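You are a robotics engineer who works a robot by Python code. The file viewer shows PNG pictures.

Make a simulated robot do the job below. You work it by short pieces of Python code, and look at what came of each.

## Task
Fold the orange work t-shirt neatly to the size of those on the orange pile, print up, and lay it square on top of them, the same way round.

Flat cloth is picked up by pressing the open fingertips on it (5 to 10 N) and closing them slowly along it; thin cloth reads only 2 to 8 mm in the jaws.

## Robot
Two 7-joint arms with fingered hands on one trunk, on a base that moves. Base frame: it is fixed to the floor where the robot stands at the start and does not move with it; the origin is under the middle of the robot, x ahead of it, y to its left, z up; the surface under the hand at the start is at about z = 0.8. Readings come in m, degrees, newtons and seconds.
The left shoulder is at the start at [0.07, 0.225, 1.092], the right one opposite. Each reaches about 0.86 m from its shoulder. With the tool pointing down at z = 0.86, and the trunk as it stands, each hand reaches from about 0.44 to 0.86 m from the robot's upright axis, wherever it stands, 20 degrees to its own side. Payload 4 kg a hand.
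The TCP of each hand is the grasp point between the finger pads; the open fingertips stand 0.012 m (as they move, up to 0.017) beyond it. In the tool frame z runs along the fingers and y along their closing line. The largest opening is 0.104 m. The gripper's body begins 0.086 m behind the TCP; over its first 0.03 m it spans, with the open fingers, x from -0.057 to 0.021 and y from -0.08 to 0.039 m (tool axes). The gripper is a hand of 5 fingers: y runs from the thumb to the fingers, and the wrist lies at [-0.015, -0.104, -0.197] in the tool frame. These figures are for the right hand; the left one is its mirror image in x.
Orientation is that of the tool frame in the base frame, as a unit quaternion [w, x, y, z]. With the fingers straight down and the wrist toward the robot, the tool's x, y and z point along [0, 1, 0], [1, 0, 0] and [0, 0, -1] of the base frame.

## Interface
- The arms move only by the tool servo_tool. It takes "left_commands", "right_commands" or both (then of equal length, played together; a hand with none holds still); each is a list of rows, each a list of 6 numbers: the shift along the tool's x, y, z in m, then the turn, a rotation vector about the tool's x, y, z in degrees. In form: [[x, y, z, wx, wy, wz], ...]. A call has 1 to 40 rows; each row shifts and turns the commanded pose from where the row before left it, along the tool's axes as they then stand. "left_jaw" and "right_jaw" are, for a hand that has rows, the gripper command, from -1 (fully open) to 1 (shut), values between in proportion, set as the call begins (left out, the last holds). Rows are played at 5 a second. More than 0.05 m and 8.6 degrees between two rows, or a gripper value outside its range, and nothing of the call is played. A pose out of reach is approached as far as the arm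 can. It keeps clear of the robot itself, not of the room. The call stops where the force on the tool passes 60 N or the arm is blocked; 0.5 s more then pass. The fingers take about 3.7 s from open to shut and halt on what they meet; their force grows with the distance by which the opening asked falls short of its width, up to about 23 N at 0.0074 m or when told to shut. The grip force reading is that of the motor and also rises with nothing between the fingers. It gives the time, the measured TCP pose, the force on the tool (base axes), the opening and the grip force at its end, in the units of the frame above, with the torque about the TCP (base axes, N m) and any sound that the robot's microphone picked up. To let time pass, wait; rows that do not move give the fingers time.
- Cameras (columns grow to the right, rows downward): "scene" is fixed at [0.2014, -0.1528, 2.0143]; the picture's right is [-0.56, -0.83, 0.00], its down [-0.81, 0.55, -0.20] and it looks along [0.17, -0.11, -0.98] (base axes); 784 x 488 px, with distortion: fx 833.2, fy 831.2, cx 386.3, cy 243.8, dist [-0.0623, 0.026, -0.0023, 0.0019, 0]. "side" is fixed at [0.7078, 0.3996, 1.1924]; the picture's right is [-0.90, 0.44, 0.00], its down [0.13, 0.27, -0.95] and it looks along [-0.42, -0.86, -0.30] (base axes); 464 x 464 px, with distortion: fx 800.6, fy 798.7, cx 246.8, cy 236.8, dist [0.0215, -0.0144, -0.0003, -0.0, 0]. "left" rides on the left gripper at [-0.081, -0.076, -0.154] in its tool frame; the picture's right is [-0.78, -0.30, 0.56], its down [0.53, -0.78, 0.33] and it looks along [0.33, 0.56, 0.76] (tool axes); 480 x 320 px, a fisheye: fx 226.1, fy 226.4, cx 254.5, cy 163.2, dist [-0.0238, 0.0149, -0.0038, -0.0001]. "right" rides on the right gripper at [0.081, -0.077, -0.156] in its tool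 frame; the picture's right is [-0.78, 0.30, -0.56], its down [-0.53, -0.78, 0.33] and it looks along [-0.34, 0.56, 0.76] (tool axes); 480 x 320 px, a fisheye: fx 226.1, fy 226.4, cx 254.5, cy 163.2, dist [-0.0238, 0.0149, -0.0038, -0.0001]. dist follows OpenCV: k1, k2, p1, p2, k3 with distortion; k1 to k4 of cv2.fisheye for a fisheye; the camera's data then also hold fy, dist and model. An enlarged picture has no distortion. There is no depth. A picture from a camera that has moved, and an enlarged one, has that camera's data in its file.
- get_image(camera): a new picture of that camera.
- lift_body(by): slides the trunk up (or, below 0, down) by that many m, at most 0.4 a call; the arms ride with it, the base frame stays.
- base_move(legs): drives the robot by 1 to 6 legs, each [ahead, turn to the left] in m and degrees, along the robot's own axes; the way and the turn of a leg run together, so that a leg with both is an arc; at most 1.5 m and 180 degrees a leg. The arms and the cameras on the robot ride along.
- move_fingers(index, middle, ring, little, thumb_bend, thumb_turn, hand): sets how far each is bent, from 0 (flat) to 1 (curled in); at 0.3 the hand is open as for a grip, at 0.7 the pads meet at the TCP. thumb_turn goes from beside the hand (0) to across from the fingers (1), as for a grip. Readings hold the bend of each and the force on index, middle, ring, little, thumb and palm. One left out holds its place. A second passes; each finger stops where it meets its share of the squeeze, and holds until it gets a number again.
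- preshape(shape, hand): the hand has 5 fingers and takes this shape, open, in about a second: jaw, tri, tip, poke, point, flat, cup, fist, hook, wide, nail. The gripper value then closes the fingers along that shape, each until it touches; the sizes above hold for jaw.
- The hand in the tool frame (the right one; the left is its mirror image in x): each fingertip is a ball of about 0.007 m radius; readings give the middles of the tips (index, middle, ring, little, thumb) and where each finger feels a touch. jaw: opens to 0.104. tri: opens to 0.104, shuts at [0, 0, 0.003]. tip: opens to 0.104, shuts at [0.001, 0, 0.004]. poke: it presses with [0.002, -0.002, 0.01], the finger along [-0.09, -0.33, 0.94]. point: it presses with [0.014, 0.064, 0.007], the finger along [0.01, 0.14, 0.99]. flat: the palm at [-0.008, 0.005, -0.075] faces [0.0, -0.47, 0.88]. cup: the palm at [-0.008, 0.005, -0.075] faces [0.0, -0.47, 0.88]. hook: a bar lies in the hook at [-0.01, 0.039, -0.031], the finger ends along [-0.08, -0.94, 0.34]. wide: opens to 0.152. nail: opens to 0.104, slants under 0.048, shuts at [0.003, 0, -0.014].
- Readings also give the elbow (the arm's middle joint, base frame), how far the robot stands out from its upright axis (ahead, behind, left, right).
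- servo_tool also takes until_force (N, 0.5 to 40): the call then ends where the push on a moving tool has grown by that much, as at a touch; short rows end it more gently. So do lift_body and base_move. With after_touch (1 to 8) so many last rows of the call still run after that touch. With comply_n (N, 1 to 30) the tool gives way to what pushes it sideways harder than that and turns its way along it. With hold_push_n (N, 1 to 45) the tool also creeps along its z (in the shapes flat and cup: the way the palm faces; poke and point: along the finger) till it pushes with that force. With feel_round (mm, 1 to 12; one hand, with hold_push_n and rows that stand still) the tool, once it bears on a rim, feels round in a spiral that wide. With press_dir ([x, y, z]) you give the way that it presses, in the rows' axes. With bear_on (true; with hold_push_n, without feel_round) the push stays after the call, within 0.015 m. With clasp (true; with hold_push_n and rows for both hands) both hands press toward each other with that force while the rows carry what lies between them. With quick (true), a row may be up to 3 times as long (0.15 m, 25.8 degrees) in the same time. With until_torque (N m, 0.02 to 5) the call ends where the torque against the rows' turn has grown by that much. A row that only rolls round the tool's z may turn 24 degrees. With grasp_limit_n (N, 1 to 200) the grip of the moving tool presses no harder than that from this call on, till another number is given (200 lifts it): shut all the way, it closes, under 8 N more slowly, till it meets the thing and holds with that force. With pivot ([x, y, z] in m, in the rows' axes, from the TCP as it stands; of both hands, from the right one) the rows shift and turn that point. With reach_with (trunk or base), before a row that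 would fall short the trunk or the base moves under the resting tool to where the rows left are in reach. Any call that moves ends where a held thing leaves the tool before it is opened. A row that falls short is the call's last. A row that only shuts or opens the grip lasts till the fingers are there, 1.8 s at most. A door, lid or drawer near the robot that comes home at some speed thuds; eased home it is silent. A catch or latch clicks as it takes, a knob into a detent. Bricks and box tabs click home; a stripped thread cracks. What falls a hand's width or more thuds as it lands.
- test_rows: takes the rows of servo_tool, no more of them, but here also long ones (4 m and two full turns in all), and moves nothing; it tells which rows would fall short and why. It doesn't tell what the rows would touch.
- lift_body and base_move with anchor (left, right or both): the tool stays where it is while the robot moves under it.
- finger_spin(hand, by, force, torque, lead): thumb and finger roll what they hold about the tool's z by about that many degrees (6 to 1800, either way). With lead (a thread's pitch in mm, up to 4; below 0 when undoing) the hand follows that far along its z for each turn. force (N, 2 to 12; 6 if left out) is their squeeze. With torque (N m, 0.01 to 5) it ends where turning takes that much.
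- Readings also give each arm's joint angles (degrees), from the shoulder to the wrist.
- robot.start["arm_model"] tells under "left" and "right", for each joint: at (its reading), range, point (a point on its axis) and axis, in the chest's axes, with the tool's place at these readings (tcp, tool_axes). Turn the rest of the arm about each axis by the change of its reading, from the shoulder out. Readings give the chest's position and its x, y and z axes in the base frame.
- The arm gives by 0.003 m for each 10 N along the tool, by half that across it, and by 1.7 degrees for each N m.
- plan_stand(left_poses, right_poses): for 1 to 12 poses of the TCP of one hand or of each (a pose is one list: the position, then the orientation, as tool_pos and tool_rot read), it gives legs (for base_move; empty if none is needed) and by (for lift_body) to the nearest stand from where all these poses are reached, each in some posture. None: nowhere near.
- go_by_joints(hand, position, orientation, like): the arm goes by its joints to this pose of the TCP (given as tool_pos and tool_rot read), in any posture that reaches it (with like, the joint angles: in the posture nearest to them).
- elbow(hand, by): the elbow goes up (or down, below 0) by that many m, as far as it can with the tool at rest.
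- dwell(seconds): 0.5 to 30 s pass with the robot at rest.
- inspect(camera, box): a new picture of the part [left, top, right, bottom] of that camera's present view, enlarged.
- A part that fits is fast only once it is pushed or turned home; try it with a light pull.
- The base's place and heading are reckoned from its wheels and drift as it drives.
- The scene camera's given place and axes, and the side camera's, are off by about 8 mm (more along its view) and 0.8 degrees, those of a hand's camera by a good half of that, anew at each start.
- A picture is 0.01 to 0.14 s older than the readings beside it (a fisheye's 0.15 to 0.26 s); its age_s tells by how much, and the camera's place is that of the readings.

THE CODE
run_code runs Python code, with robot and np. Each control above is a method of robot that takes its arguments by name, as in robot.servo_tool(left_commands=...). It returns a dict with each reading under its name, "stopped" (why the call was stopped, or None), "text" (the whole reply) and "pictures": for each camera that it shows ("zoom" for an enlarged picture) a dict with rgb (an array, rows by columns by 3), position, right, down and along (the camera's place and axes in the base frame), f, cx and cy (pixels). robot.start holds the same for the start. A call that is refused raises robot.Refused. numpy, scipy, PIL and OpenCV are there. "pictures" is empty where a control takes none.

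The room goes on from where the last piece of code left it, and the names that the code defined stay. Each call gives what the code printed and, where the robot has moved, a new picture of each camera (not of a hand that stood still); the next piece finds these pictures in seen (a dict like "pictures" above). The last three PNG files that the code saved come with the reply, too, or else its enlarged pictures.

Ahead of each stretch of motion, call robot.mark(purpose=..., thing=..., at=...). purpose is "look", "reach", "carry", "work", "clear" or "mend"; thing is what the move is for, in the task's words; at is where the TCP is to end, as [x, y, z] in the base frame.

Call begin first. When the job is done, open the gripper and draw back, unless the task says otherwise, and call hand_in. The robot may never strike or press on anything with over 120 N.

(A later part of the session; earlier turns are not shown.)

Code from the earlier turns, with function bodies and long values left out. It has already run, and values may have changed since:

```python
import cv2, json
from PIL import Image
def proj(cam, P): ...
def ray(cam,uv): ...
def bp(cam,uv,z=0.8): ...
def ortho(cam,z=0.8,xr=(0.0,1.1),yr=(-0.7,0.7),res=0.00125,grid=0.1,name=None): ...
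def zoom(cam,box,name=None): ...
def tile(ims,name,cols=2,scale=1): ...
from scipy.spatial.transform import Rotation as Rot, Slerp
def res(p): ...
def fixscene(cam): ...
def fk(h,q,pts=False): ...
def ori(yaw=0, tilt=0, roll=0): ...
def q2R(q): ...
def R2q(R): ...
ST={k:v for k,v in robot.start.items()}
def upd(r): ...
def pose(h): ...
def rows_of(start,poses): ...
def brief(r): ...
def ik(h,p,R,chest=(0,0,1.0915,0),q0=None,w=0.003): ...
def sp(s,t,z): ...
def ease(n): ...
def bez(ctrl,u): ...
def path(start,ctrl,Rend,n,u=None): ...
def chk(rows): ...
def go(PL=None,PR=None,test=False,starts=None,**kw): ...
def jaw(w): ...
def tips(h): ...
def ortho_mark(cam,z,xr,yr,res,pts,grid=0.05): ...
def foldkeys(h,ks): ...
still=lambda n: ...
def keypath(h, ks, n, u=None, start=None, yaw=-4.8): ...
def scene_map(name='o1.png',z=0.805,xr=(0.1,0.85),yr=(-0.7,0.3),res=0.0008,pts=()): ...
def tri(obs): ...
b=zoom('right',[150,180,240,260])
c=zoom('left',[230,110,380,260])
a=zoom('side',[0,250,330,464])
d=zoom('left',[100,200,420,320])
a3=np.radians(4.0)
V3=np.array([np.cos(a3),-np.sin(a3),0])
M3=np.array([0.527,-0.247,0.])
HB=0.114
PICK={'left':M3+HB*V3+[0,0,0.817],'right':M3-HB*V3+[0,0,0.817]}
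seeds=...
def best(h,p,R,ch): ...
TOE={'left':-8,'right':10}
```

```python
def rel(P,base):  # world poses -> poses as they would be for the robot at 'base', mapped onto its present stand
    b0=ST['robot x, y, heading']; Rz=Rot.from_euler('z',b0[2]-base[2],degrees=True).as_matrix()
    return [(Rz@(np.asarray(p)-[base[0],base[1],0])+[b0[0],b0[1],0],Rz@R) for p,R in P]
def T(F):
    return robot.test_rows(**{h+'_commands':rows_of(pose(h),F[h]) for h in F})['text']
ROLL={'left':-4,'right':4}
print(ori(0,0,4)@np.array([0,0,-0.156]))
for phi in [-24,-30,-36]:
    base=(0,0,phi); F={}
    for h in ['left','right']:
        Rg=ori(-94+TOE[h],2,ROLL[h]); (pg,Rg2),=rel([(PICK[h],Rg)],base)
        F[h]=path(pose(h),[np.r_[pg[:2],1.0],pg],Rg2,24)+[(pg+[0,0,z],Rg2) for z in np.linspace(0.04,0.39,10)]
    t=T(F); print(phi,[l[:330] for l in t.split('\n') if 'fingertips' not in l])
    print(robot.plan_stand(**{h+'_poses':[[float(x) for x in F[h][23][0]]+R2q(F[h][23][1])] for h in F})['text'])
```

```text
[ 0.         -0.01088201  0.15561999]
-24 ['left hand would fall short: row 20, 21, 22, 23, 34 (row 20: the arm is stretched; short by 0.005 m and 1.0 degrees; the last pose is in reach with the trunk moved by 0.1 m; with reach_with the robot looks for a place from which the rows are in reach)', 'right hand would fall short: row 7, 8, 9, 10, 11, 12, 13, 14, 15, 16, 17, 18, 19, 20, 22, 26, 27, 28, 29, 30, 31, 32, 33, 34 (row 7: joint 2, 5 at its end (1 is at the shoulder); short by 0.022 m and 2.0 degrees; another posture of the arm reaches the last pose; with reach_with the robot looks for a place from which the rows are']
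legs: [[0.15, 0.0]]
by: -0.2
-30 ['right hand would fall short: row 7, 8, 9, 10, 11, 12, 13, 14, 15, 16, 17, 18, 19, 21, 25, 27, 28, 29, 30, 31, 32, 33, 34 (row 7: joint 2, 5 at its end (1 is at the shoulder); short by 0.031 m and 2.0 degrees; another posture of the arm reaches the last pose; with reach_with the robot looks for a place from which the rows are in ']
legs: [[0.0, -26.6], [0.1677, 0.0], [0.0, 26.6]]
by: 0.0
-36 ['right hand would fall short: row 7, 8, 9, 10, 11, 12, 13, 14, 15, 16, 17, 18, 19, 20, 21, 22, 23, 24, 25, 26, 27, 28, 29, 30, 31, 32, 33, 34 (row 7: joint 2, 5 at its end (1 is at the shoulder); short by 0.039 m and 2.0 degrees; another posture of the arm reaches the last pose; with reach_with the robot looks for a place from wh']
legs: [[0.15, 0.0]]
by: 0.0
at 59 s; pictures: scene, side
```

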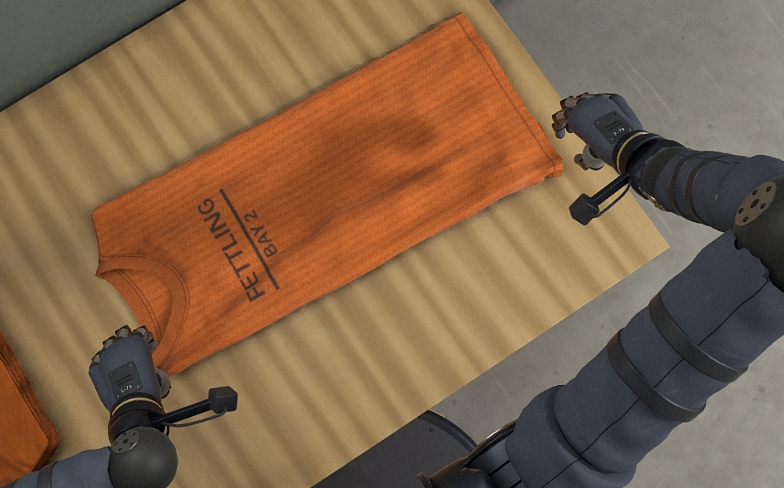

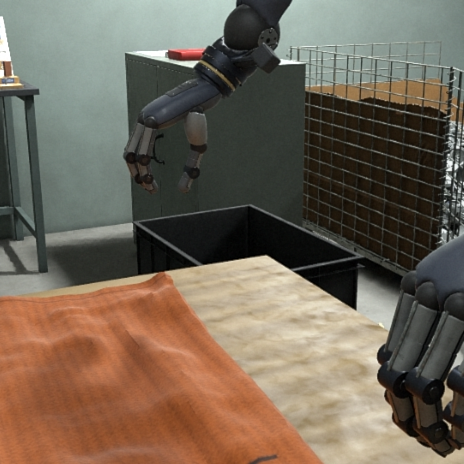

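```python
for base in [(0,0,-26),(0,0,-30),(0,0,-34),(0.02,-0.03,-28)]:
    for h in ['left','right']:
        Rg=ori(-94+TOE[h],2,ROLL[h]); (pg,Rg2),=rel([(PICK[h],Rg)],base)
        ps=robot.plan_stand(**{h+'_poses':[[float(x) for x in pg]+R2q(Rg2)]})['text'].replace('\n',' ')
        t=T({h:[(pg+[0,0,0.1],Rg2),(pg,Rg2)]}).split('\n')[0]
        print(base,h,ps,'||',t[:260])
```

```text
(0, 0, -26) left legs: [[0.0, -26.6], [0.1677, 0.0], [0.0, 26.6]] by: 0.0 || left hand would fall short: row 2 (row 2: the arm is stretched; short by 0.051 m and 0.0 degrees; the last pose is in reach with the trunk moved by -0.05 m; with reach_with the robot looks for a place from which the rows are in reach)
(0, 0, -26) right legs: [] by: -0.1 || right hand would fall short: row 1, 2 (row 1: joint 2, 5 at its end (1 is at the shoulder); short by 0.385 m and 39.0 degrees; the last pose is in reach with the trunk moved by -0.15 m; with reach_with the robot looks for a place from which the rows are in rea
(0, 0, -30) left legs: [[0.15, 0.0]] by: 0.0 || every row is in reach
(0, 0, -30) right legs: [[0.0, -90.0], [-0.075, 0.0], [0.0, 90.0]] by: 0.0 || right hand would fall short: row 1, 2 (row 1: joint 2, 5 at its end (1 is at the shoulder); short by 0.41 m and 36.0 degrees; the last pose is in reach with the trunk moved by -0.15 m; with reach_with the robot looks for a place from which the rows are in reac
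(0, 0, -34) left legs: [[0.15, 0.0]] by: 0.0 || every row is in reach
(0, 0, -34) right legs: [[0.075, 0.0]] by: 0.0 || right hand would fall short: row 1, 2 (row 1: joint 2, 5 at its end (1 is at the shoulder); short by 0.435 m and 33.0 degrees; the last pose is in reach with the trunk moved by -0.15 m; with reach_with the robot looks for a place from which the rows are in rea
(0.02, -0.03, -28) left legs: [[0.15, 0.0]] by: 0.0 || every row is in reach
(0.02, -0.03, -28) right legs: [[0.075, 0.0]] by: 0.0 || right hand would fall short: row 1, 2 (row 1: joint 2, 5 at its end (1 is at the shoulder); short by 0.406 m and 37.0 degrees; the last pose is in reach with the trunk moved by 0.1 m; with reach_with the robot looks for a place from which the rows are in reach
at 59 s; pictures: scene, side
```

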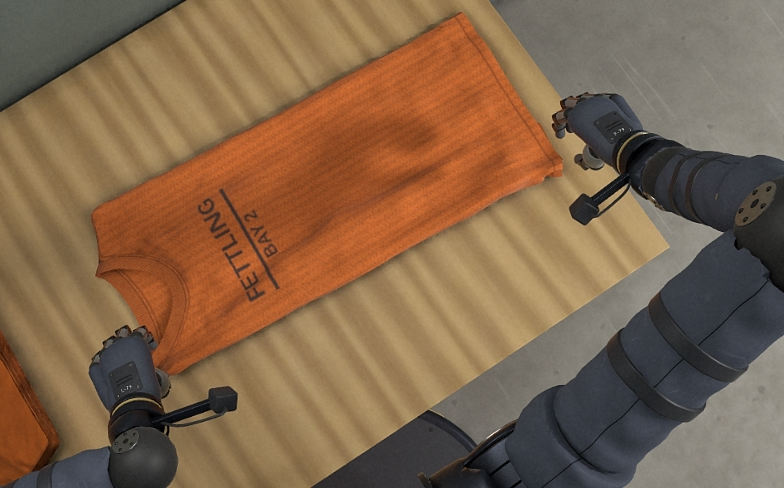

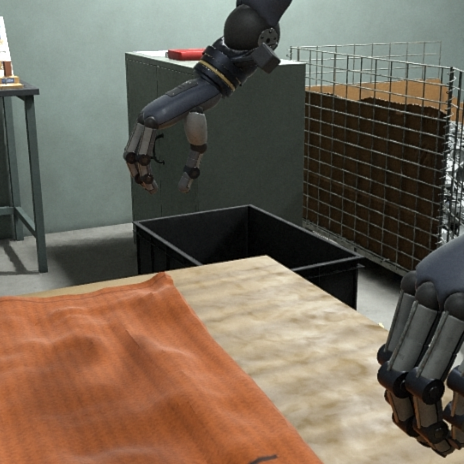

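```python
TOE={'left':-3,'right':17}; ROLL={'left':-3,'right':3}
for phi in [-27,-31,-35]:
    base=(0,0,phi); F={}
    for h in ['left','right']:
        Rg=ori(-94+TOE[h],2,ROLL[h]); (pg,Rg2),=rel([(PICK[h],Rg)],base)
        F[h]=path(pose(h),[np.r_[pg[:2],1.0],pg],Rg2,24)
        for q in ([seeds[h][1]] if h=='left' else seeds[h]):
            s=''
            for z in [0.817,1.0,1.21]:
                q,ep,er,el,mg=ik(h,np.r_[PICK[h][:2],z],Rg,(0,0,1.222,phi),q); s+=' | e%.3f m%.0f %s'%(ep,mg,q.round(0).astype(int))
            print('  ',h[0],s)
    t=T(F); print(phi,[l[:40]+'...'+l[l.find('('):][:200] for l in t.split('\n') if 'fingertips' not in l])
```

```text
l  | e0.001 m13 [ 66   1 -49  15  85 -62 -73] | e0.000 m38 [ 77  15 -63  46  94 -72 -46] | e0.000 m26 [101   8 -65  28 102 -87 -45]
   r  | e0.000 m12 [  70    8 -106   94   42 -103  144] | e0.000 m21 [ 111    5 -115  106   81  -94  149] | e0.000 m17 [ 138    7 -110   98  104  -98  128]
   r  | e0.000 m23 [  83    2 -122   94 -123   92  -26] | e0.000 m24 [ 113    3 -118  106  -97   91  -30] | e0.000 m18 [ 139    7 -111   98  -75   97  -52]
-27 ['right hand would fall short: row 7, 8, 9...(row 7: joint 2, 5 at its end (1 is at the shoulder); short by 0.023 m and 1.0 degrees; the last pose is in reach with the trunk moved by -0.15 m; with reach_with the robot looks for a place from whic']
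   l  | e0.000 m30 [ 60  12 -52  32  86 -62 -64] | e0.000 m44 [ 75  23 -62  54  94 -71 -42] | e0.000 m29 [100  18 -67  40 104 -86 -39]
   r  | e0.000 m12 [  68    4 -105   90   40 -103  140] | e0.000 m21 [ 109    1 -114  103   80  -94  146] | e0.000 m18 [ 137    3 -108   94  103  -97  126]
   r  | e0.000 m21 [  82   -2 -120   90 -124   92  -30] | e0.000 m23 [ 112    0 -116  103  -98   91  -33] | e0.000 m19 [ 137    3 -109   94  -76   96  -54]
-31 ['right hand would fall short: row 7, 8, 9...(row 7: joint 2, 5 at its end (1 is at the shoulder); short by 0.03 m and 1.0 degrees; the last pose is in reach with the trunk moved by -0.15 m; with reach_with the robot looks for a place from which']
   l  | e0.000 m40 [ 56  20 -50  42  84 -62 -59] | e0.000 m45 [ 73  30 -61  60  94 -70 -39] | e0.000 m30 [ 99  26 -69  48 105 -85 -35]
   r  | e0.000 m12 [  66    0 -102   87   37 -103  135] | e0.000 m20 [ 108   -3 -112   99   78  -95  143] | e0.000 m18 [ 135   -1 -106   90  102  -97  124]
   r  | e0.000 m18 [  80   -5 -118   87 -126   92  -34] | e0.000 m19 [ 111   -4 -114   99  -99   91  -36] | e0.000 m19 [ 136   -1 -107   90  -77   96  -56]
-35 ['right hand would fall short: row 7, 8, 9...(row 7: joint 2, 5 at its end (1 is at the shoulder); short by 0.036 m and 2.0 degrees; the last pose is in reach with the trunk moved by 0.15 m; with reach_with the robot looks for a place from which']
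at 59 s; pictures: scene, side
```

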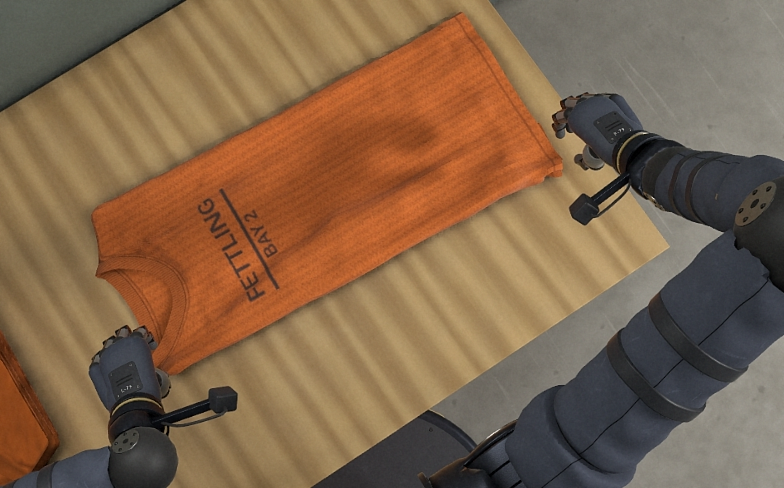

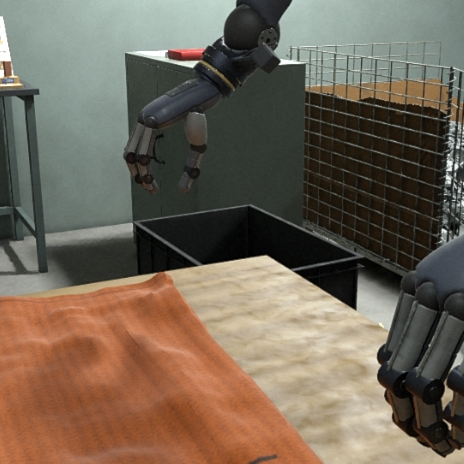

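```python
PHI=-31
RG={h:ori(-94+TOE[h],2,ROLL[h]) for h in ['left','right']}
qh,ep,er,el,mg=ik('right',np.r_[PICK['right'][:2],0.93],RG['right'],(0,0,1.222,PHI),seeds['right'][0]); print(qh.round(0),mg)
q0=np.array(ST['right_joint angles']); Rc=Rot.from_euler('z',PHI,degrees=True).as_matrix()
for u in np.linspace(0,1,11):
    p,R,PPts,_=fk('right',q0+(qh-q0)*u,True); o=np.array([0,0,1.222])
    print(round(u,1),(Rc@p+o).round(2),'wrist',(Rc@PPts[5]+o).round(2),'elbow',(Rc@PPts[3]+o).round(2),'z',(Rc@R[:,2]).round(2))
```

```text
[  95.    1. -113.  100.   67.  -98.  148.] 17.43886886313136
0.0 [ 0.02 -0.66  0.95] wrist [-0.08 -0.6   1.14] elbow [-0.13 -0.48  1.42] z [ 0.08 -0.05 -1.  ]
0.1 [ 0.01 -0.62  0.89] wrist [-0.1  -0.59  1.09] elbow [-0.19 -0.49  1.37] z [ 0.16  0.2  -0.97]
0.2 [ 0.03 -0.56  0.84] wrist [-0.08 -0.57  1.03] elbow [-0.22 -0.5   1.3 ] z [ 0.26  0.44 -0.86]
0.3 [ 0.08 -0.5   0.79] wrist [-0.03 -0.54  0.98] elbow [-0.22 -0.52  1.22] z [ 0.31  0.63 -0.71]
0.4 [ 0.15 -0.42  0.77] wrist [ 0.04 -0.51  0.95] elbow [-0.19 -0.53  1.16] z [ 0.28  0.78 -0.56]
0.5 [ 0.21 -0.35  0.77] wrist [ 0.13 -0.47  0.94] elbow [-0.13 -0.53  1.11] z [ 0.18  0.86 -0.48]
0.6 [ 0.26 -0.29  0.78] wrist [ 0.21 -0.42  0.96] elbow [-0.05 -0.53  1.09] z [ 0.04  0.88 -0.48]
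0.7 [ 0.3  -0.25  0.8 ] wrist [ 0.28 -0.35  1.  ] elbow [ 0.04 -0.52  1.1 ] z [-0.09  0.81 -0.58]
0.8 [ 0.34 -0.23  0.83] wrist [ 0.33 -0.28  1.05] elbow [ 0.12 -0.49  1.13] z [-0.16  0.63 -0.76]
0.9 [ 0.37 -0.23  0.87] wrist [ 0.36 -0.21  1.09] elbow [ 0.19 -0.45  1.18] z [-0.12  0.35 -0.93]
1.0 [ 0.41 -0.24  0.93] wrist [ 0.36 -0.14  1.12] elbow [ 0.23 -0.39  1.25] z [ 0.06 -0.02 -1.  ]
at 59 s; pictures: none, as the robot has not moved
```

```python
M3=np.array([0.525,-0.242,0.])
PICK={'left':M3+0.112*V3+[0,0,0.817],'right':M3-0.108*V3+[0,0,0.817]}; print(PICK)
robot.mark(purpose='reach',thing='orange work t-shirt, both edges at the middle of its length',at=[float(x) for x in PICK['left']])
r=upd(robot.base_move(legs=[[0.0,PHI]])); brief(r)
PL=path(pose('left'),[np.r_[PICK['left'][:2],0.96],np.r_[PICK['left'][:2],0.90]],RG['left'],16)
t=T({'left':PL}); print(t.split('\n')[0])
if 'every row' in t: r=go(PL,None,left_jaw=jaw(0.065))
```

```text
{'left': array([ 0.63672717, -0.24981273,  0.817     ]), 'right': array([ 0.41726308, -0.2344663 ,  0.817     ])}
t 61.7 stopped None
left [0.3903, -0.1533, 0.9505] yaw,tilt,roll [-36.2   5.    0. ] F [0.1, 0.3, 1.1] w 0.0295 gf 0.1 [0.1, 0.1, 0.1, 0.1, 0.0, 0.0] q [68.3, 36.2, -88.6, 137.1, 27.4, -96.6, 90.0] elb [0.489, 0.178, 1.118]
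right [0.0255, -0.6568, 0.9498] yaw,tilt,roll [-36.2   5.3   0.3] F [1.1, -0.6, -0.6] w 0.0288 gf 0.1 [0.0, 0.0, 0.0, 0.0, 0.1, 0.1] q [-15.2, 132.5, -54.0, 114.9, 99.2, 25.4, 21.7] elb [-0.129, -0.482, 1.421]
base [0.0004, 0.0013, -30.9] chest [-0.0003, -0.0003, 1.2209]
every row is in reach
t 65.1 stopped None
left [0.6367, -0.2505, 0.8998] yaw,tilt,roll [-96.9   2.   -3.3] F [-0.5, 1.3, 0.9] w 0.0641 gf 0.1 [0.1, 0.0, 0.0, 0.0, 0.0, 0.0] q [71.8, 23.3, -75.9, 49.7, 104.5, -58.5, -50.3] elb [0.488, 0.102, 1.129]
right [0.0257, -0.6569, 0.9498] yaw,tilt,roll [-36.2   5.3   0.3] F [1.0, -0.9, -0.2] w 0.0288 gf 0.0 [0.0, 0.1, 0.0, 0.0, 0.0, 0.0] q [-15.2, 132.4, -54.0, 114.9, 99.3, 25.4, 21.6] elb [-0.129, -0.482, 1.421]
base [0.0004, 0.0013, -30.9] chest [0.0001, -0.0004, 1.2214]
at 65 s; pictures: scene, right, left, side
```

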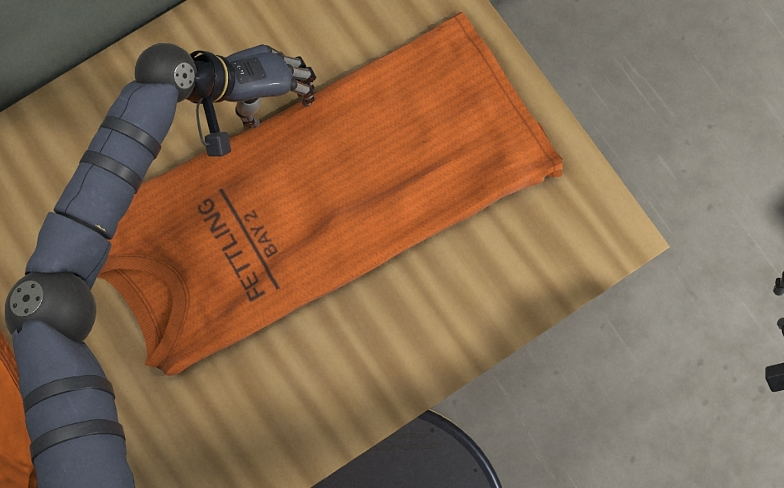

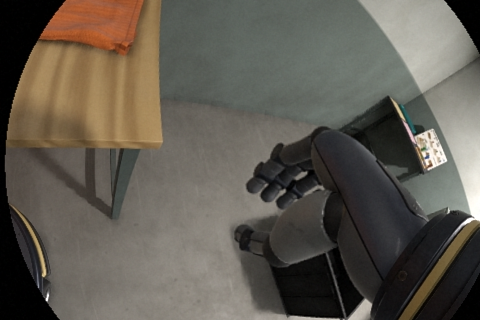

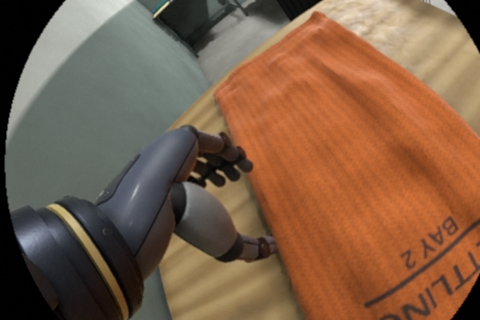

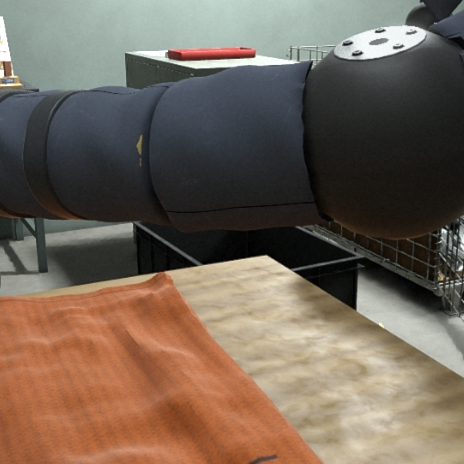

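```python
print(T({'right':[(np.r_[PICK['right'][:2],0.95],RG['right']),(PICK['right'],RG['right'])]}).split('\n')[0])
C5=scene_map(xr=(0.25,0.8))
robot.mark(purpose='reach',thing='orange work t-shirt, near edge at the middle of its length',at=[float(x) for x in PICK['right']])
try:
    r=upd(robot.go_by_joints(hand='right',position=[float(PICK['right'][0]),float(PICK['right'][1]),0.97],orientation=R2q(RG['right']),like=[100,1,-113,101,72,-97,148])); brief(r); print(r['text'][-500:])
except robot.Refused as e: print('refused',e)
```

```text
right hand would fall short: row 1, 2 (row 1: joint 2, 5 at its end (1 is at the shoulder); short by 0.421 m and 30.0 degrees; another posture of the arm reaches the last pose; with reach_with the robot looks for a place from which the rows are in reach)
t 70.2 stopped None
left [0.6371, -0.2499, 0.8995] yaw,tilt,roll [-96.8   1.9  -3.3] F [0.2, 0.8, 0.1] w 0.0641 gf 0.0 [0.0, 0.0, 0.0, 0.1, 0.0, 0.1] q [72.1, 23.4, -76.3, 49.8, 104.8, -58.4, -50.2] elb [0.489, 0.102, 1.129]
right [0.4173, -0.2349, 0.97] yaw,tilt,roll [-77.1   2.2   3. ] F [1.5, -1.4, -0.3] w 0.0288 gf 0.1 [0.0, 0.0, 0.0, 0.0, 0.0, 0.0] q [99.4, 1.7, -109.3, 101.1, 71.1, -100.4, 146.1] elb [0.23, -0.389, 1.268]
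base [0.0004, 0.0013, -30.9] chest [0.0002, -0.0001, 1.2203]
s: [[0.0052, 0.0214, 0.0042], [-0.0113, 0.0219, 0.0039], [-0.0269, 0.0222, 0.0007], [-0.0435, 0.0223, -0.0123], [-0.0006, -0.0223, 0.0028]]
right_joint angles: [99.4, 1.7, -109.3, 101.1, 71.1, -100.4, 146.1]
right_elbow: [0.23, -0.389, 1.268]
trunk travel left (down, up): [-0.716, 0.224]
robot x, y, heading: [0.0004, 0.0013, -30.9]
stands out: [0.74, 0.27, 0.41, 0.31]
chest position: [0.0002, -0.0001, 1.2203]
chest axes: [[0.8583, -0.5132, -0.0002], [0.5132, 0.8583, 0.0], [0.0002, -0.0001, 1.0]]
at 70 s; pictures: scene, right, side, o1.png
```

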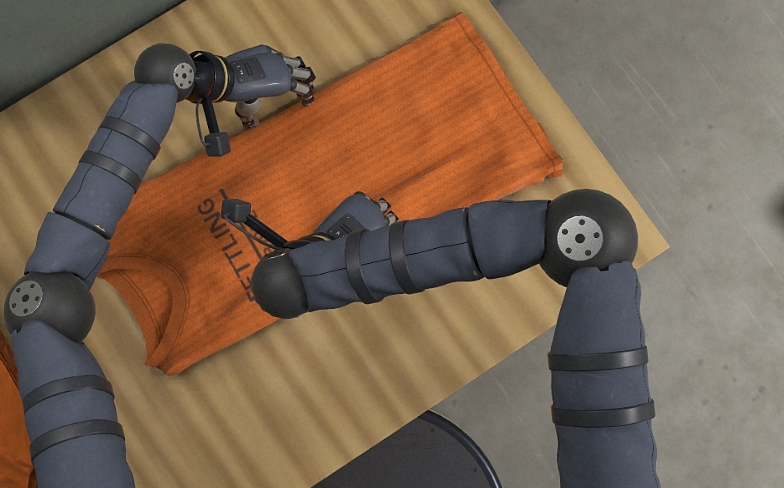

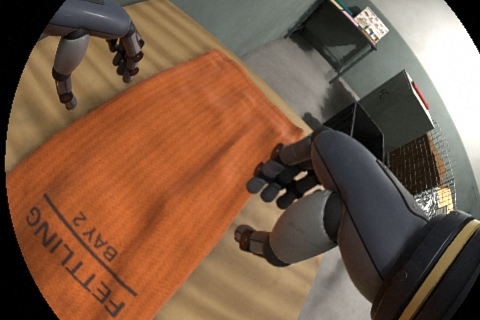

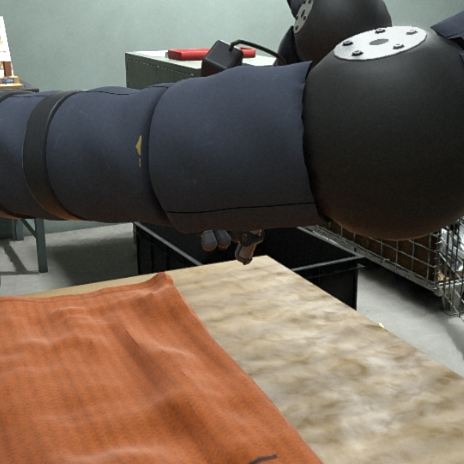

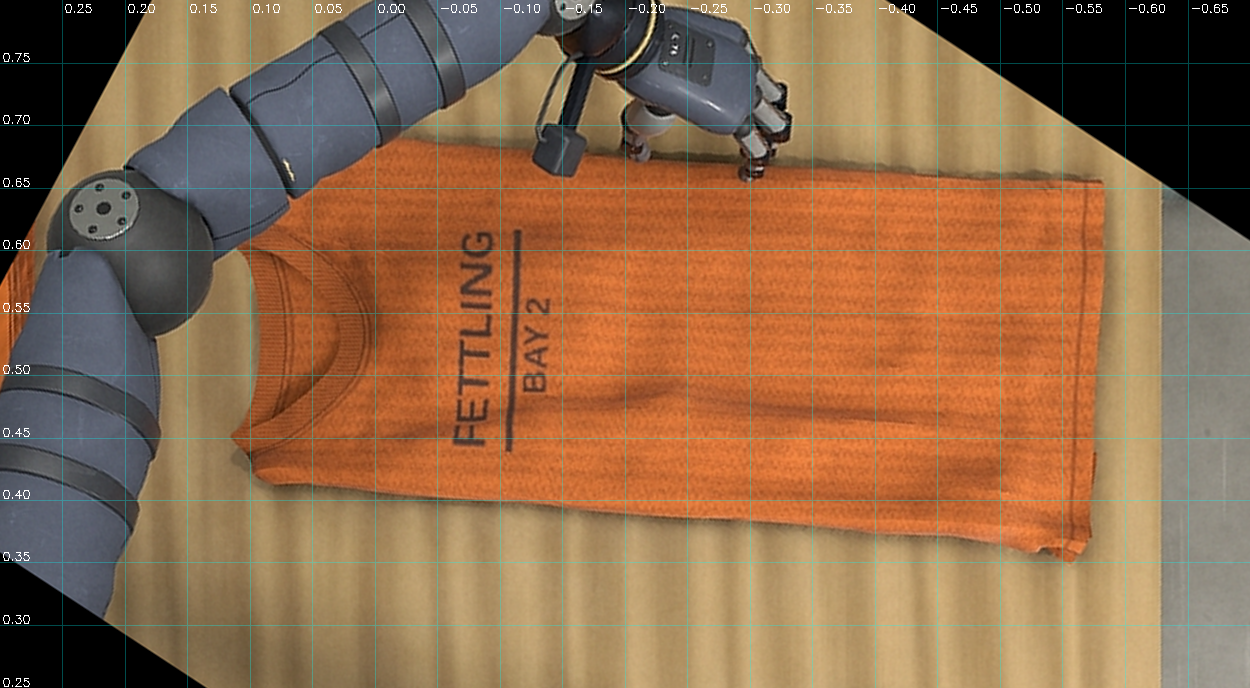

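```python
cl=robot.get_image(camera='left')['pictures']['left']; cr=robot.get_image(camera='right')['pictures']['right']
pts=[PICK['left'],PICK['right']]
tile([ortho_mark(c,0.812,(0.33,0.73),(-0.62,0.0),0.0009,pts) for c in [cl,cr,C5]],'o1.png',cols=2)
F={h:path(pose(h),[PICK[h]],RG[h],10)+[(PICK[h]+[0,0,z],RG[h]) for z in np.linspace(0.03,0.40,14)] for h in PICK}
print([l[:300] for l in T(F).split('\n') if 'fingertips' not in l])
```

```text
['every row is in reach']
at 70 s; pictures: scene, side, o1.png
```

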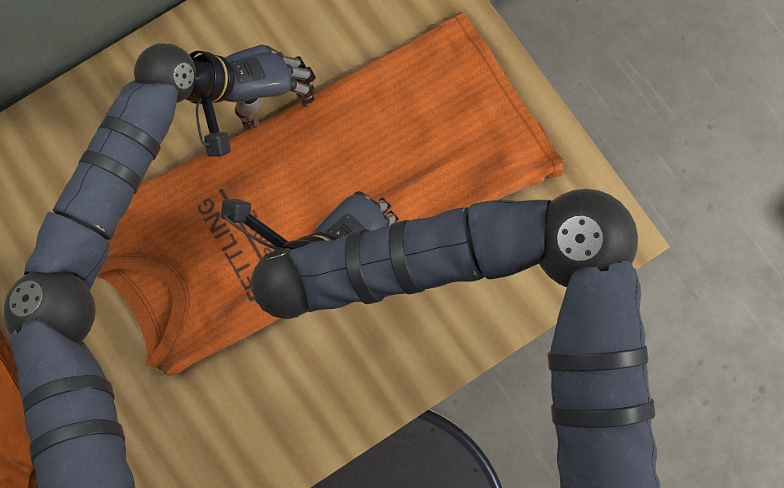

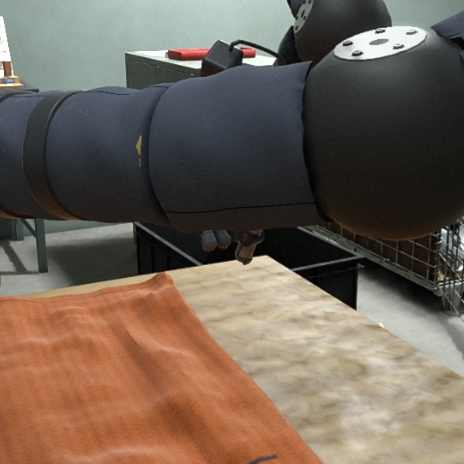

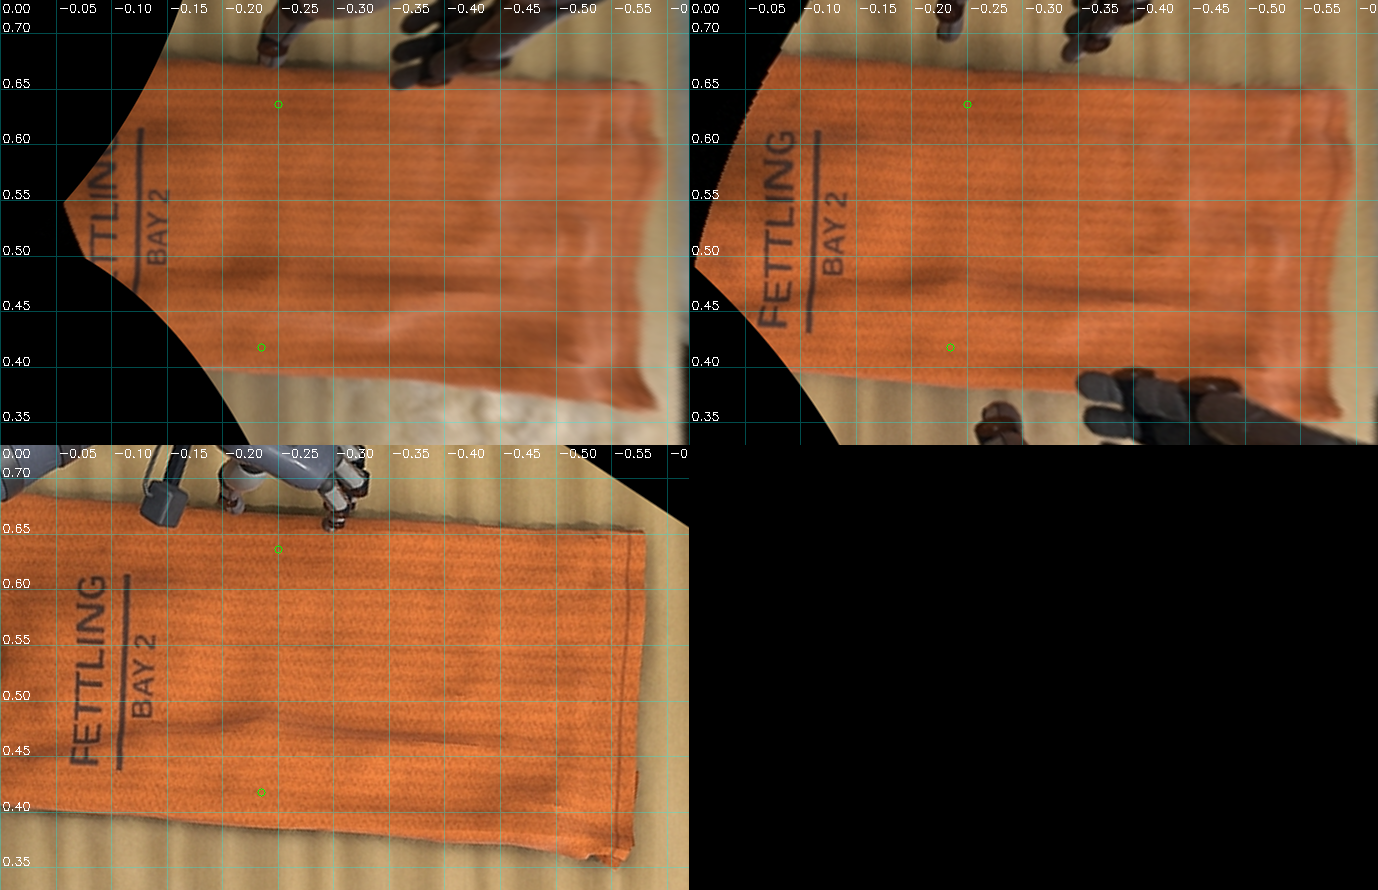

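```python
PICK['left'][1]-=0.007; PICK['right'][1]-=0.0045
PP={h:path(pose(h),[np.r_[PICK[h][:2],0.826]],RG[h],9) for h in PICK}
robot.mark(purpose='reach',thing='orange work t-shirt, both edges at the middle of its length',at=[float(x) for x in PICK['left']])
r=go(PP['left'],PP['right'],left_jaw=jaw(0.065),right_jaw=jaw(0.065))
r=upd(robot.servo_tool(left_commands=still(9),right_commands=still(9),hold_push_n=8)); brief(r)
print(tips('left').round(3),tips('right').round(3))
a=zoom('left',[170,120,330,280]); b=zoom('right',[180,120,340,280]); tile([a['rgb'],b['rgb']],'z1.png')
```

```text
t 72.5 stopped None
left [0.6371, -0.2569, 0.8257] yaw,tilt,roll [-97.3   2.1  -2.9] F [0.0, 0.9, 2.4] w 0.0641 gf 0.2 [0.1, 0.0, 0.0, 0.0, 0.1, 0.0] q [66.7, 16.4, -75.9, 36.0, 107.7, -55.1, -62.2] elb [0.469, 0.068, 1.099]
right [0.4175, -0.2383, 0.8261] yaw,tilt,roll [-77.1   2.    3. ] F [2.0, -0.9, 0.0] w 0.0641 gf 0.0 [0.0, 0.0, 0.1, 0.0, 0.0, 0.0] q [79.8, -0.1, -115.8, 90.6, 53.4, -95.4, 147.4] elb [0.231, -0.379, 1.155]
base [0.0004, 0.0013, -30.9] chest [0.0002, -0.0001, 1.2214]
t 74.8 stopped None
left [0.6349, -0.2569, 0.8164] yaw,tilt,roll [-97.4   2.1  -2.8] F [-0.4, 0.5, 5.0] w 0.0641 gf 0.1 [0.1, 0.1, 0.1, 0.1, 0.0, 0.0] q [65.9, 15.3, -75.4, 34.1, 107.7, -54.8, -63.8] elb [0.466, 0.063, 1.094]
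right [0.4176, -0.2372, 0.8168] yaw,tilt,roll [-76.9   1.7   3.1] F [0.6, -0.1, 6.7] w 0.0601 gf 2.7 [0.0, 0.1, 0.0, 0.0, 0.0, 0.0] q [78.6, -0.2, -116.2, 89.5, 52.4, -94.3, 147.1] elb [0.23, -0.378, 1.148]
base [0.0004, 0.0013, -30.9] chest [-0.0011, 0.0007, 1.2214]
[[ 0.624 -0.296  0.814]
 [ 0.64  -0.297  0.813]
 [ 0.657 -0.299  0.815]
 [ 0.673 -0.304  0.828]
 [ 0.641 -0.217  0.812]] [[ 0.431 -0.27   0.815]
 [ 0.415 -0.276  0.814]
 [ 0.398 -0.276  0.817]
 [ 0.384 -0.28   0.828]
 [ 0.41  -0.2    0.813]]
at 75 s; pictures: scene, right, left, side, z1.png
```

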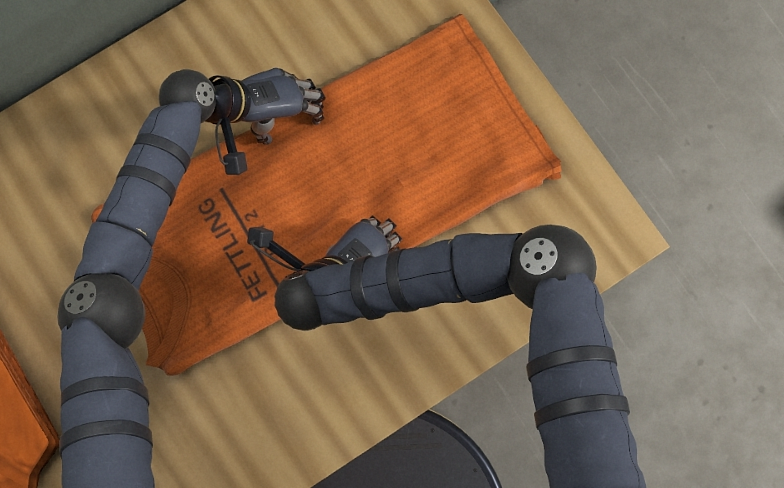

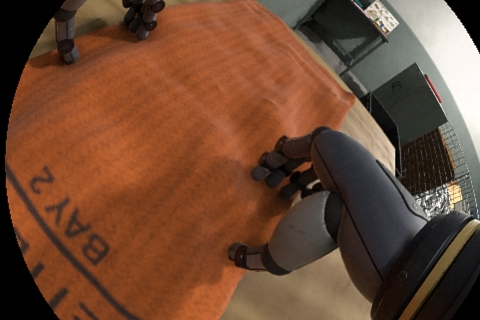

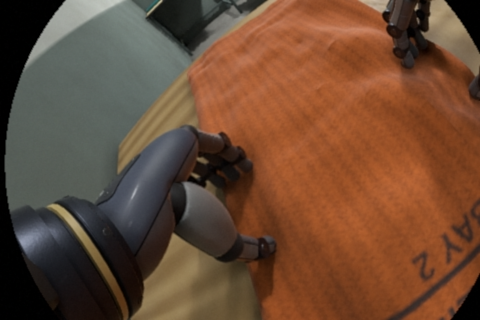

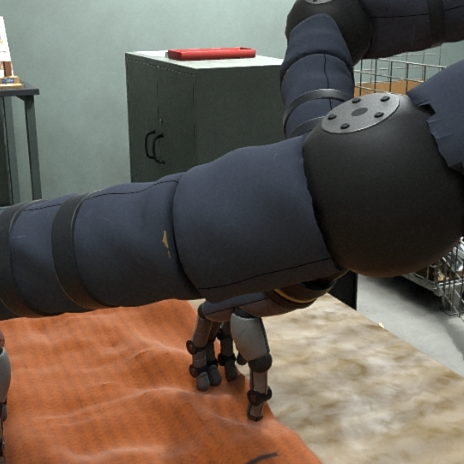

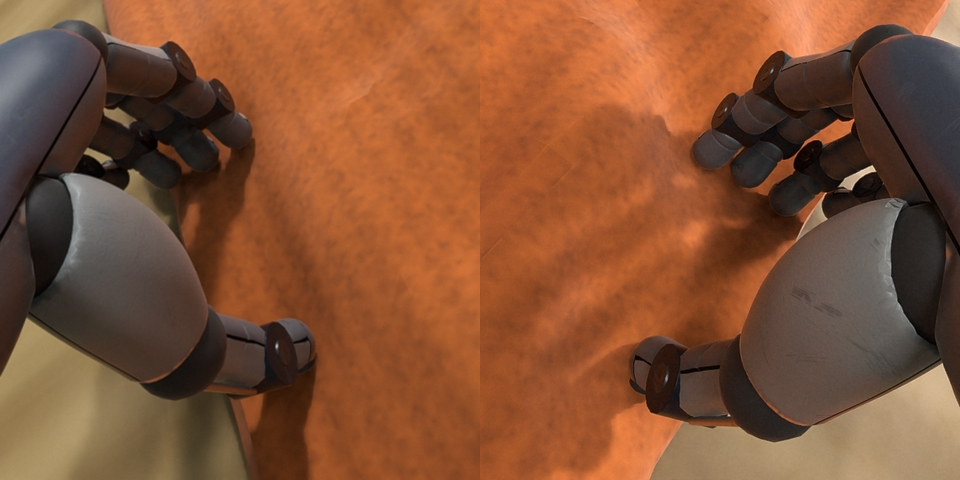

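```python
robot.mark(purpose='work',thing='pinch the orange work t-shirt across the middle of its length',at=[float(x) for x in pose('left')[0]])
r=upd(robot.servo_tool(left_commands=still(3),right_commands=still(3),hold_push_n=8)); brief(r)
r=upd(robot.servo_tool(left_commands=still(11),right_commands=still(11),left_jaw=1,right_jaw=1,hold_push_n=8)); brief(r)
print(r['left_fingertips'],r['right_fingertips'])
a=zoom('left',[170,120,330,280]); b=zoom('right',[180,120,340,280]); tile([a['rgb'],b['rgb']],'z1.png')
C6=scene_map(xr=(0.25,0.8))
```

```text
t 76.3 stopped None
left [0.6352, -0.257, 0.8158] yaw,tilt,roll [-97.3   2.   -2.7] F [0.1, 1.4, 6.4] w 0.0511 gf 1.1 [0.0, 0.0, 0.1, 0.0, 0.0, 0.0] q [65.9, 15.0, -75.4, 33.6, 107.7, -54.9, -63.9] elb [0.465, 0.062, 1.094]
right [0.4177, -0.2381, 0.8164] yaw,tilt,roll [-76.9   1.6   3.2] F [1.0, -0.8, 8.2] w 0.058 gf 0.6 [0.1, 0.0, 0.0, 0.1, 0.0, 0.0] q [78.6, -0.1, -116.2, 89.5, 52.3, -94.3, 147.1] elb [0.23, -0.378, 1.147]
base [0.0004, 0.0013, -30.9] chest [-0.0012, 0.0007, 1.2214]
t 79.3 stopped None
left [0.6352, -0.2585, 0.8159] yaw,tilt,roll [-97.4   2.4  -2.7] F [-0.6, 0.3, 8.4] w 0.0076 gf 22.4 [0.0, 0.1, 0.0, 0.0, 0.1, 0.0] q [65.8, 14.9, -74.9, 33.2, 107.9, -54.9, -64.6] elb [0.465, 0.061, 1.093]
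right [0.4181, -0.2397, 0.816] yaw,tilt,roll [-77.    2.4   3.2] F [1.9, -3.7, 9.4] w 0.009 gf 23.4 [0.0, 0.0, 0.0, 0.0, 0.0, 0.0] q [78.4, -0.4, -116.4, 89.0, 51.9, -94.7, 147.2] elb [0.231, -0.377, 1.147]
base [0.0004, 0.0013, -30.9] chest [-0.0018, 0.0003, 1.2214]
[[-0.0064, 0.013, 0.0047], [0.0112, 0.0111, 0.0033], [0.0293, 0.0071, 0.0009], [0.0431, 0.0069, -0.0118], [-0.0027, -0.0066, -0.0005]] [[0.0075, 0.0128, 0.004], [-0.011, 0.0107, 0.0025], [-0.0281, 0.0064, 0.0008], [-0.0432, 0.008, -0.0123], [0.004, -0.0052, 0.0001]]
at 80 s; pictures: scene, right, left, side, z1.png, o1.png
```

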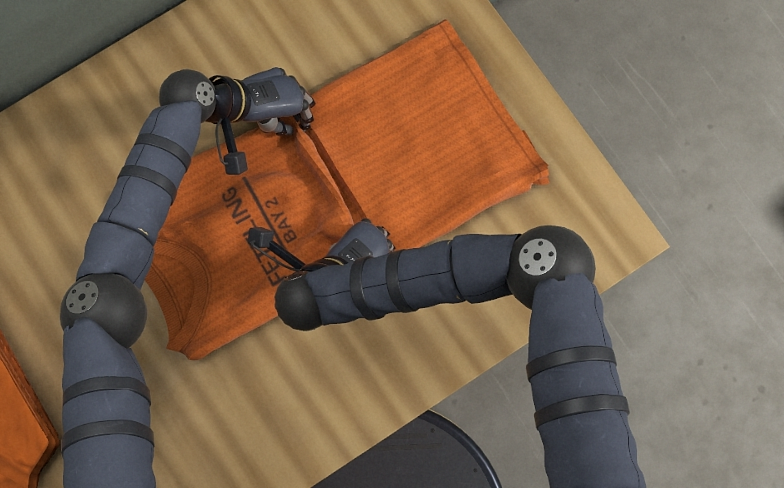

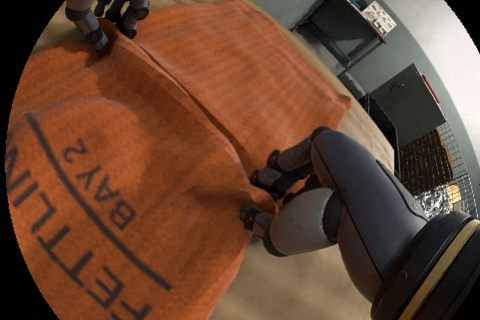

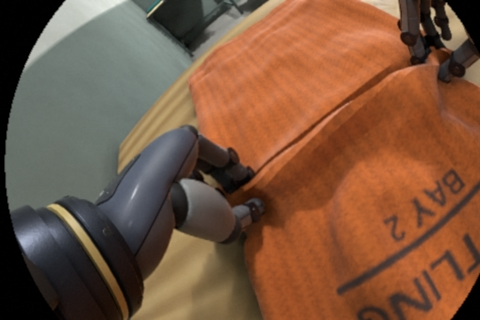

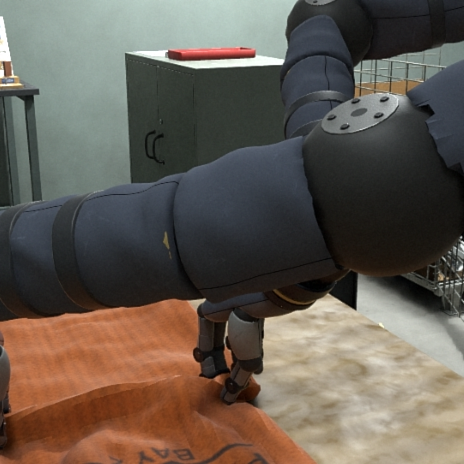

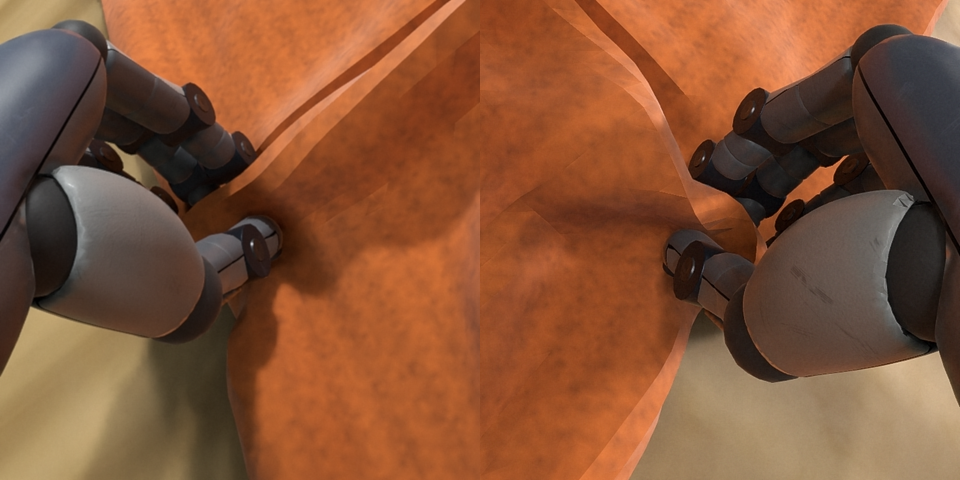

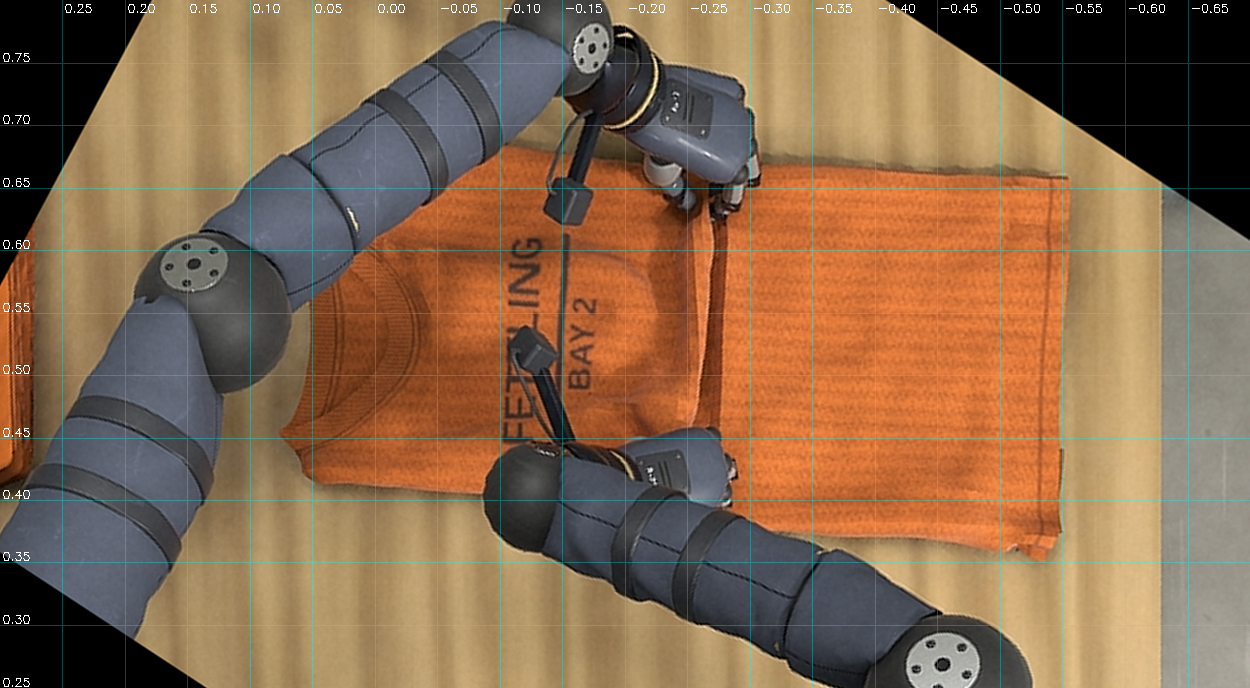

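```python
B={h:pose(h) for h in PICK}; SPR={'left':0.0015*V3,'right':-0.0015*V3}
robot.mark(purpose='work',thing='fold the orange work t-shirt in half by lifting its midline',at=[float(x) for x in np.r_[B['left'][0][:2],1.215]])
PP={h:path(B[h],[np.r_[(B[h][0]+SPR[h])[:2],0.97]],B[h][1],12) for h in PICK}
r=go(PP['left'],PP['right'])
```

```text
t 82.3 stopped None
left [0.6376, -0.2578, 0.9651] yaw,tilt,roll [-97.4   2.1  -2.8] F [-0.9, 0.6, -0.2] w 0.0032 gf 23.0 [0.1, 0.0, 0.0, 0.0, 0.0, 0.1] q [77.8, 24.2, -76.0, 52.9, 104.8, -62.7, -45.4] elb [0.496, 0.103, 1.161]
right [0.4174, -0.2394, 0.966] yaw,tilt,roll [-77.   2.   3.] F [1.1, -1.6, -1.6] w 0.0043 gf 23.2 [0.0, 0.0, 0.0, 0.0, 0.0, 0.1] q [92.6, 4.3, -103.6, 101.3, 64.4, -106.2, 143.0] elb [0.225, -0.403, 1.232]
base [0.0004, 0.0013, -30.9] chest [0.0003, -0.0002, 1.2212]
at 82 s; pictures: scene, right, left, side
```

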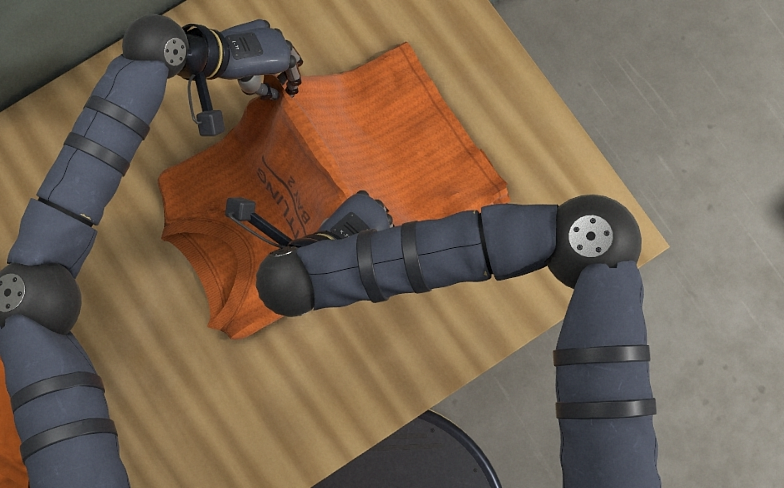

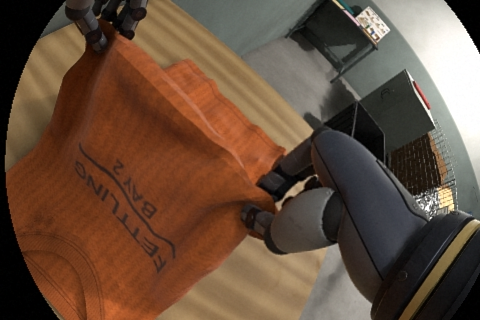

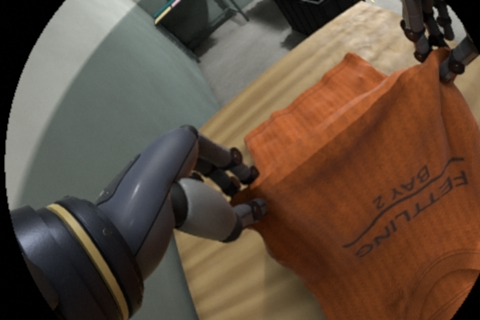

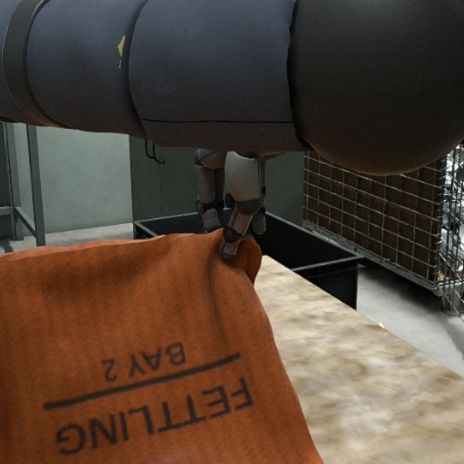

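```python
a=zoom('left',[170,120,330,280]); b=zoom('right',[180,120,340,280])
PP={h:path(pose(h),[np.r_[(B[h][0]+SPR[h])[:2],1.215]],B[h][1],18) for h in PICK}
t=T(PP); print(t.split('\n')[0])
if 'every row' in t:
    r=go(PP['left'],PP['right'])
    c=zoom('left',[170,120,330,280]); d=zoom('right',[180,120,340,280]); tile([a['rgb'],b['rgb'],c['rgb'],d['rgb']],'z1.png')
```

```text
every row is in reach
t 86.5 stopped None
left [0.6364, -0.2591, 1.215] yaw,tilt,roll [-97.3   2.3  -2.5] F [0.1, 0.1, 0.0] w 0.0032 gf 22.8 [0.0, 0.1, 0.0, 0.0, 0.1, 0.0] q [101.4, 17.7, -71.1, 40.3, 107.7, -84.4, -39.0] elb [0.486, 0.068, 1.291]
right [0.4175, -0.2402, 1.2148] yaw,tilt,roll [-76.9   2.3   3.2] F [1.4, -1.6, -1.8] w 0.0029 gf 22.9 [0.1, 0.1, 0.1, 0.0, 0.1, 0.0] q [131.8, 4.5, -102.5, 92.9, 98.3, -103.1, 126.1] elb [0.155, -0.362, 1.438]
base [0.0004, 0.0013, -30.9] chest [0.0002, -0.0002, 1.2211]
at 87 s; pictures: scene, right, left, side, z1.png
```

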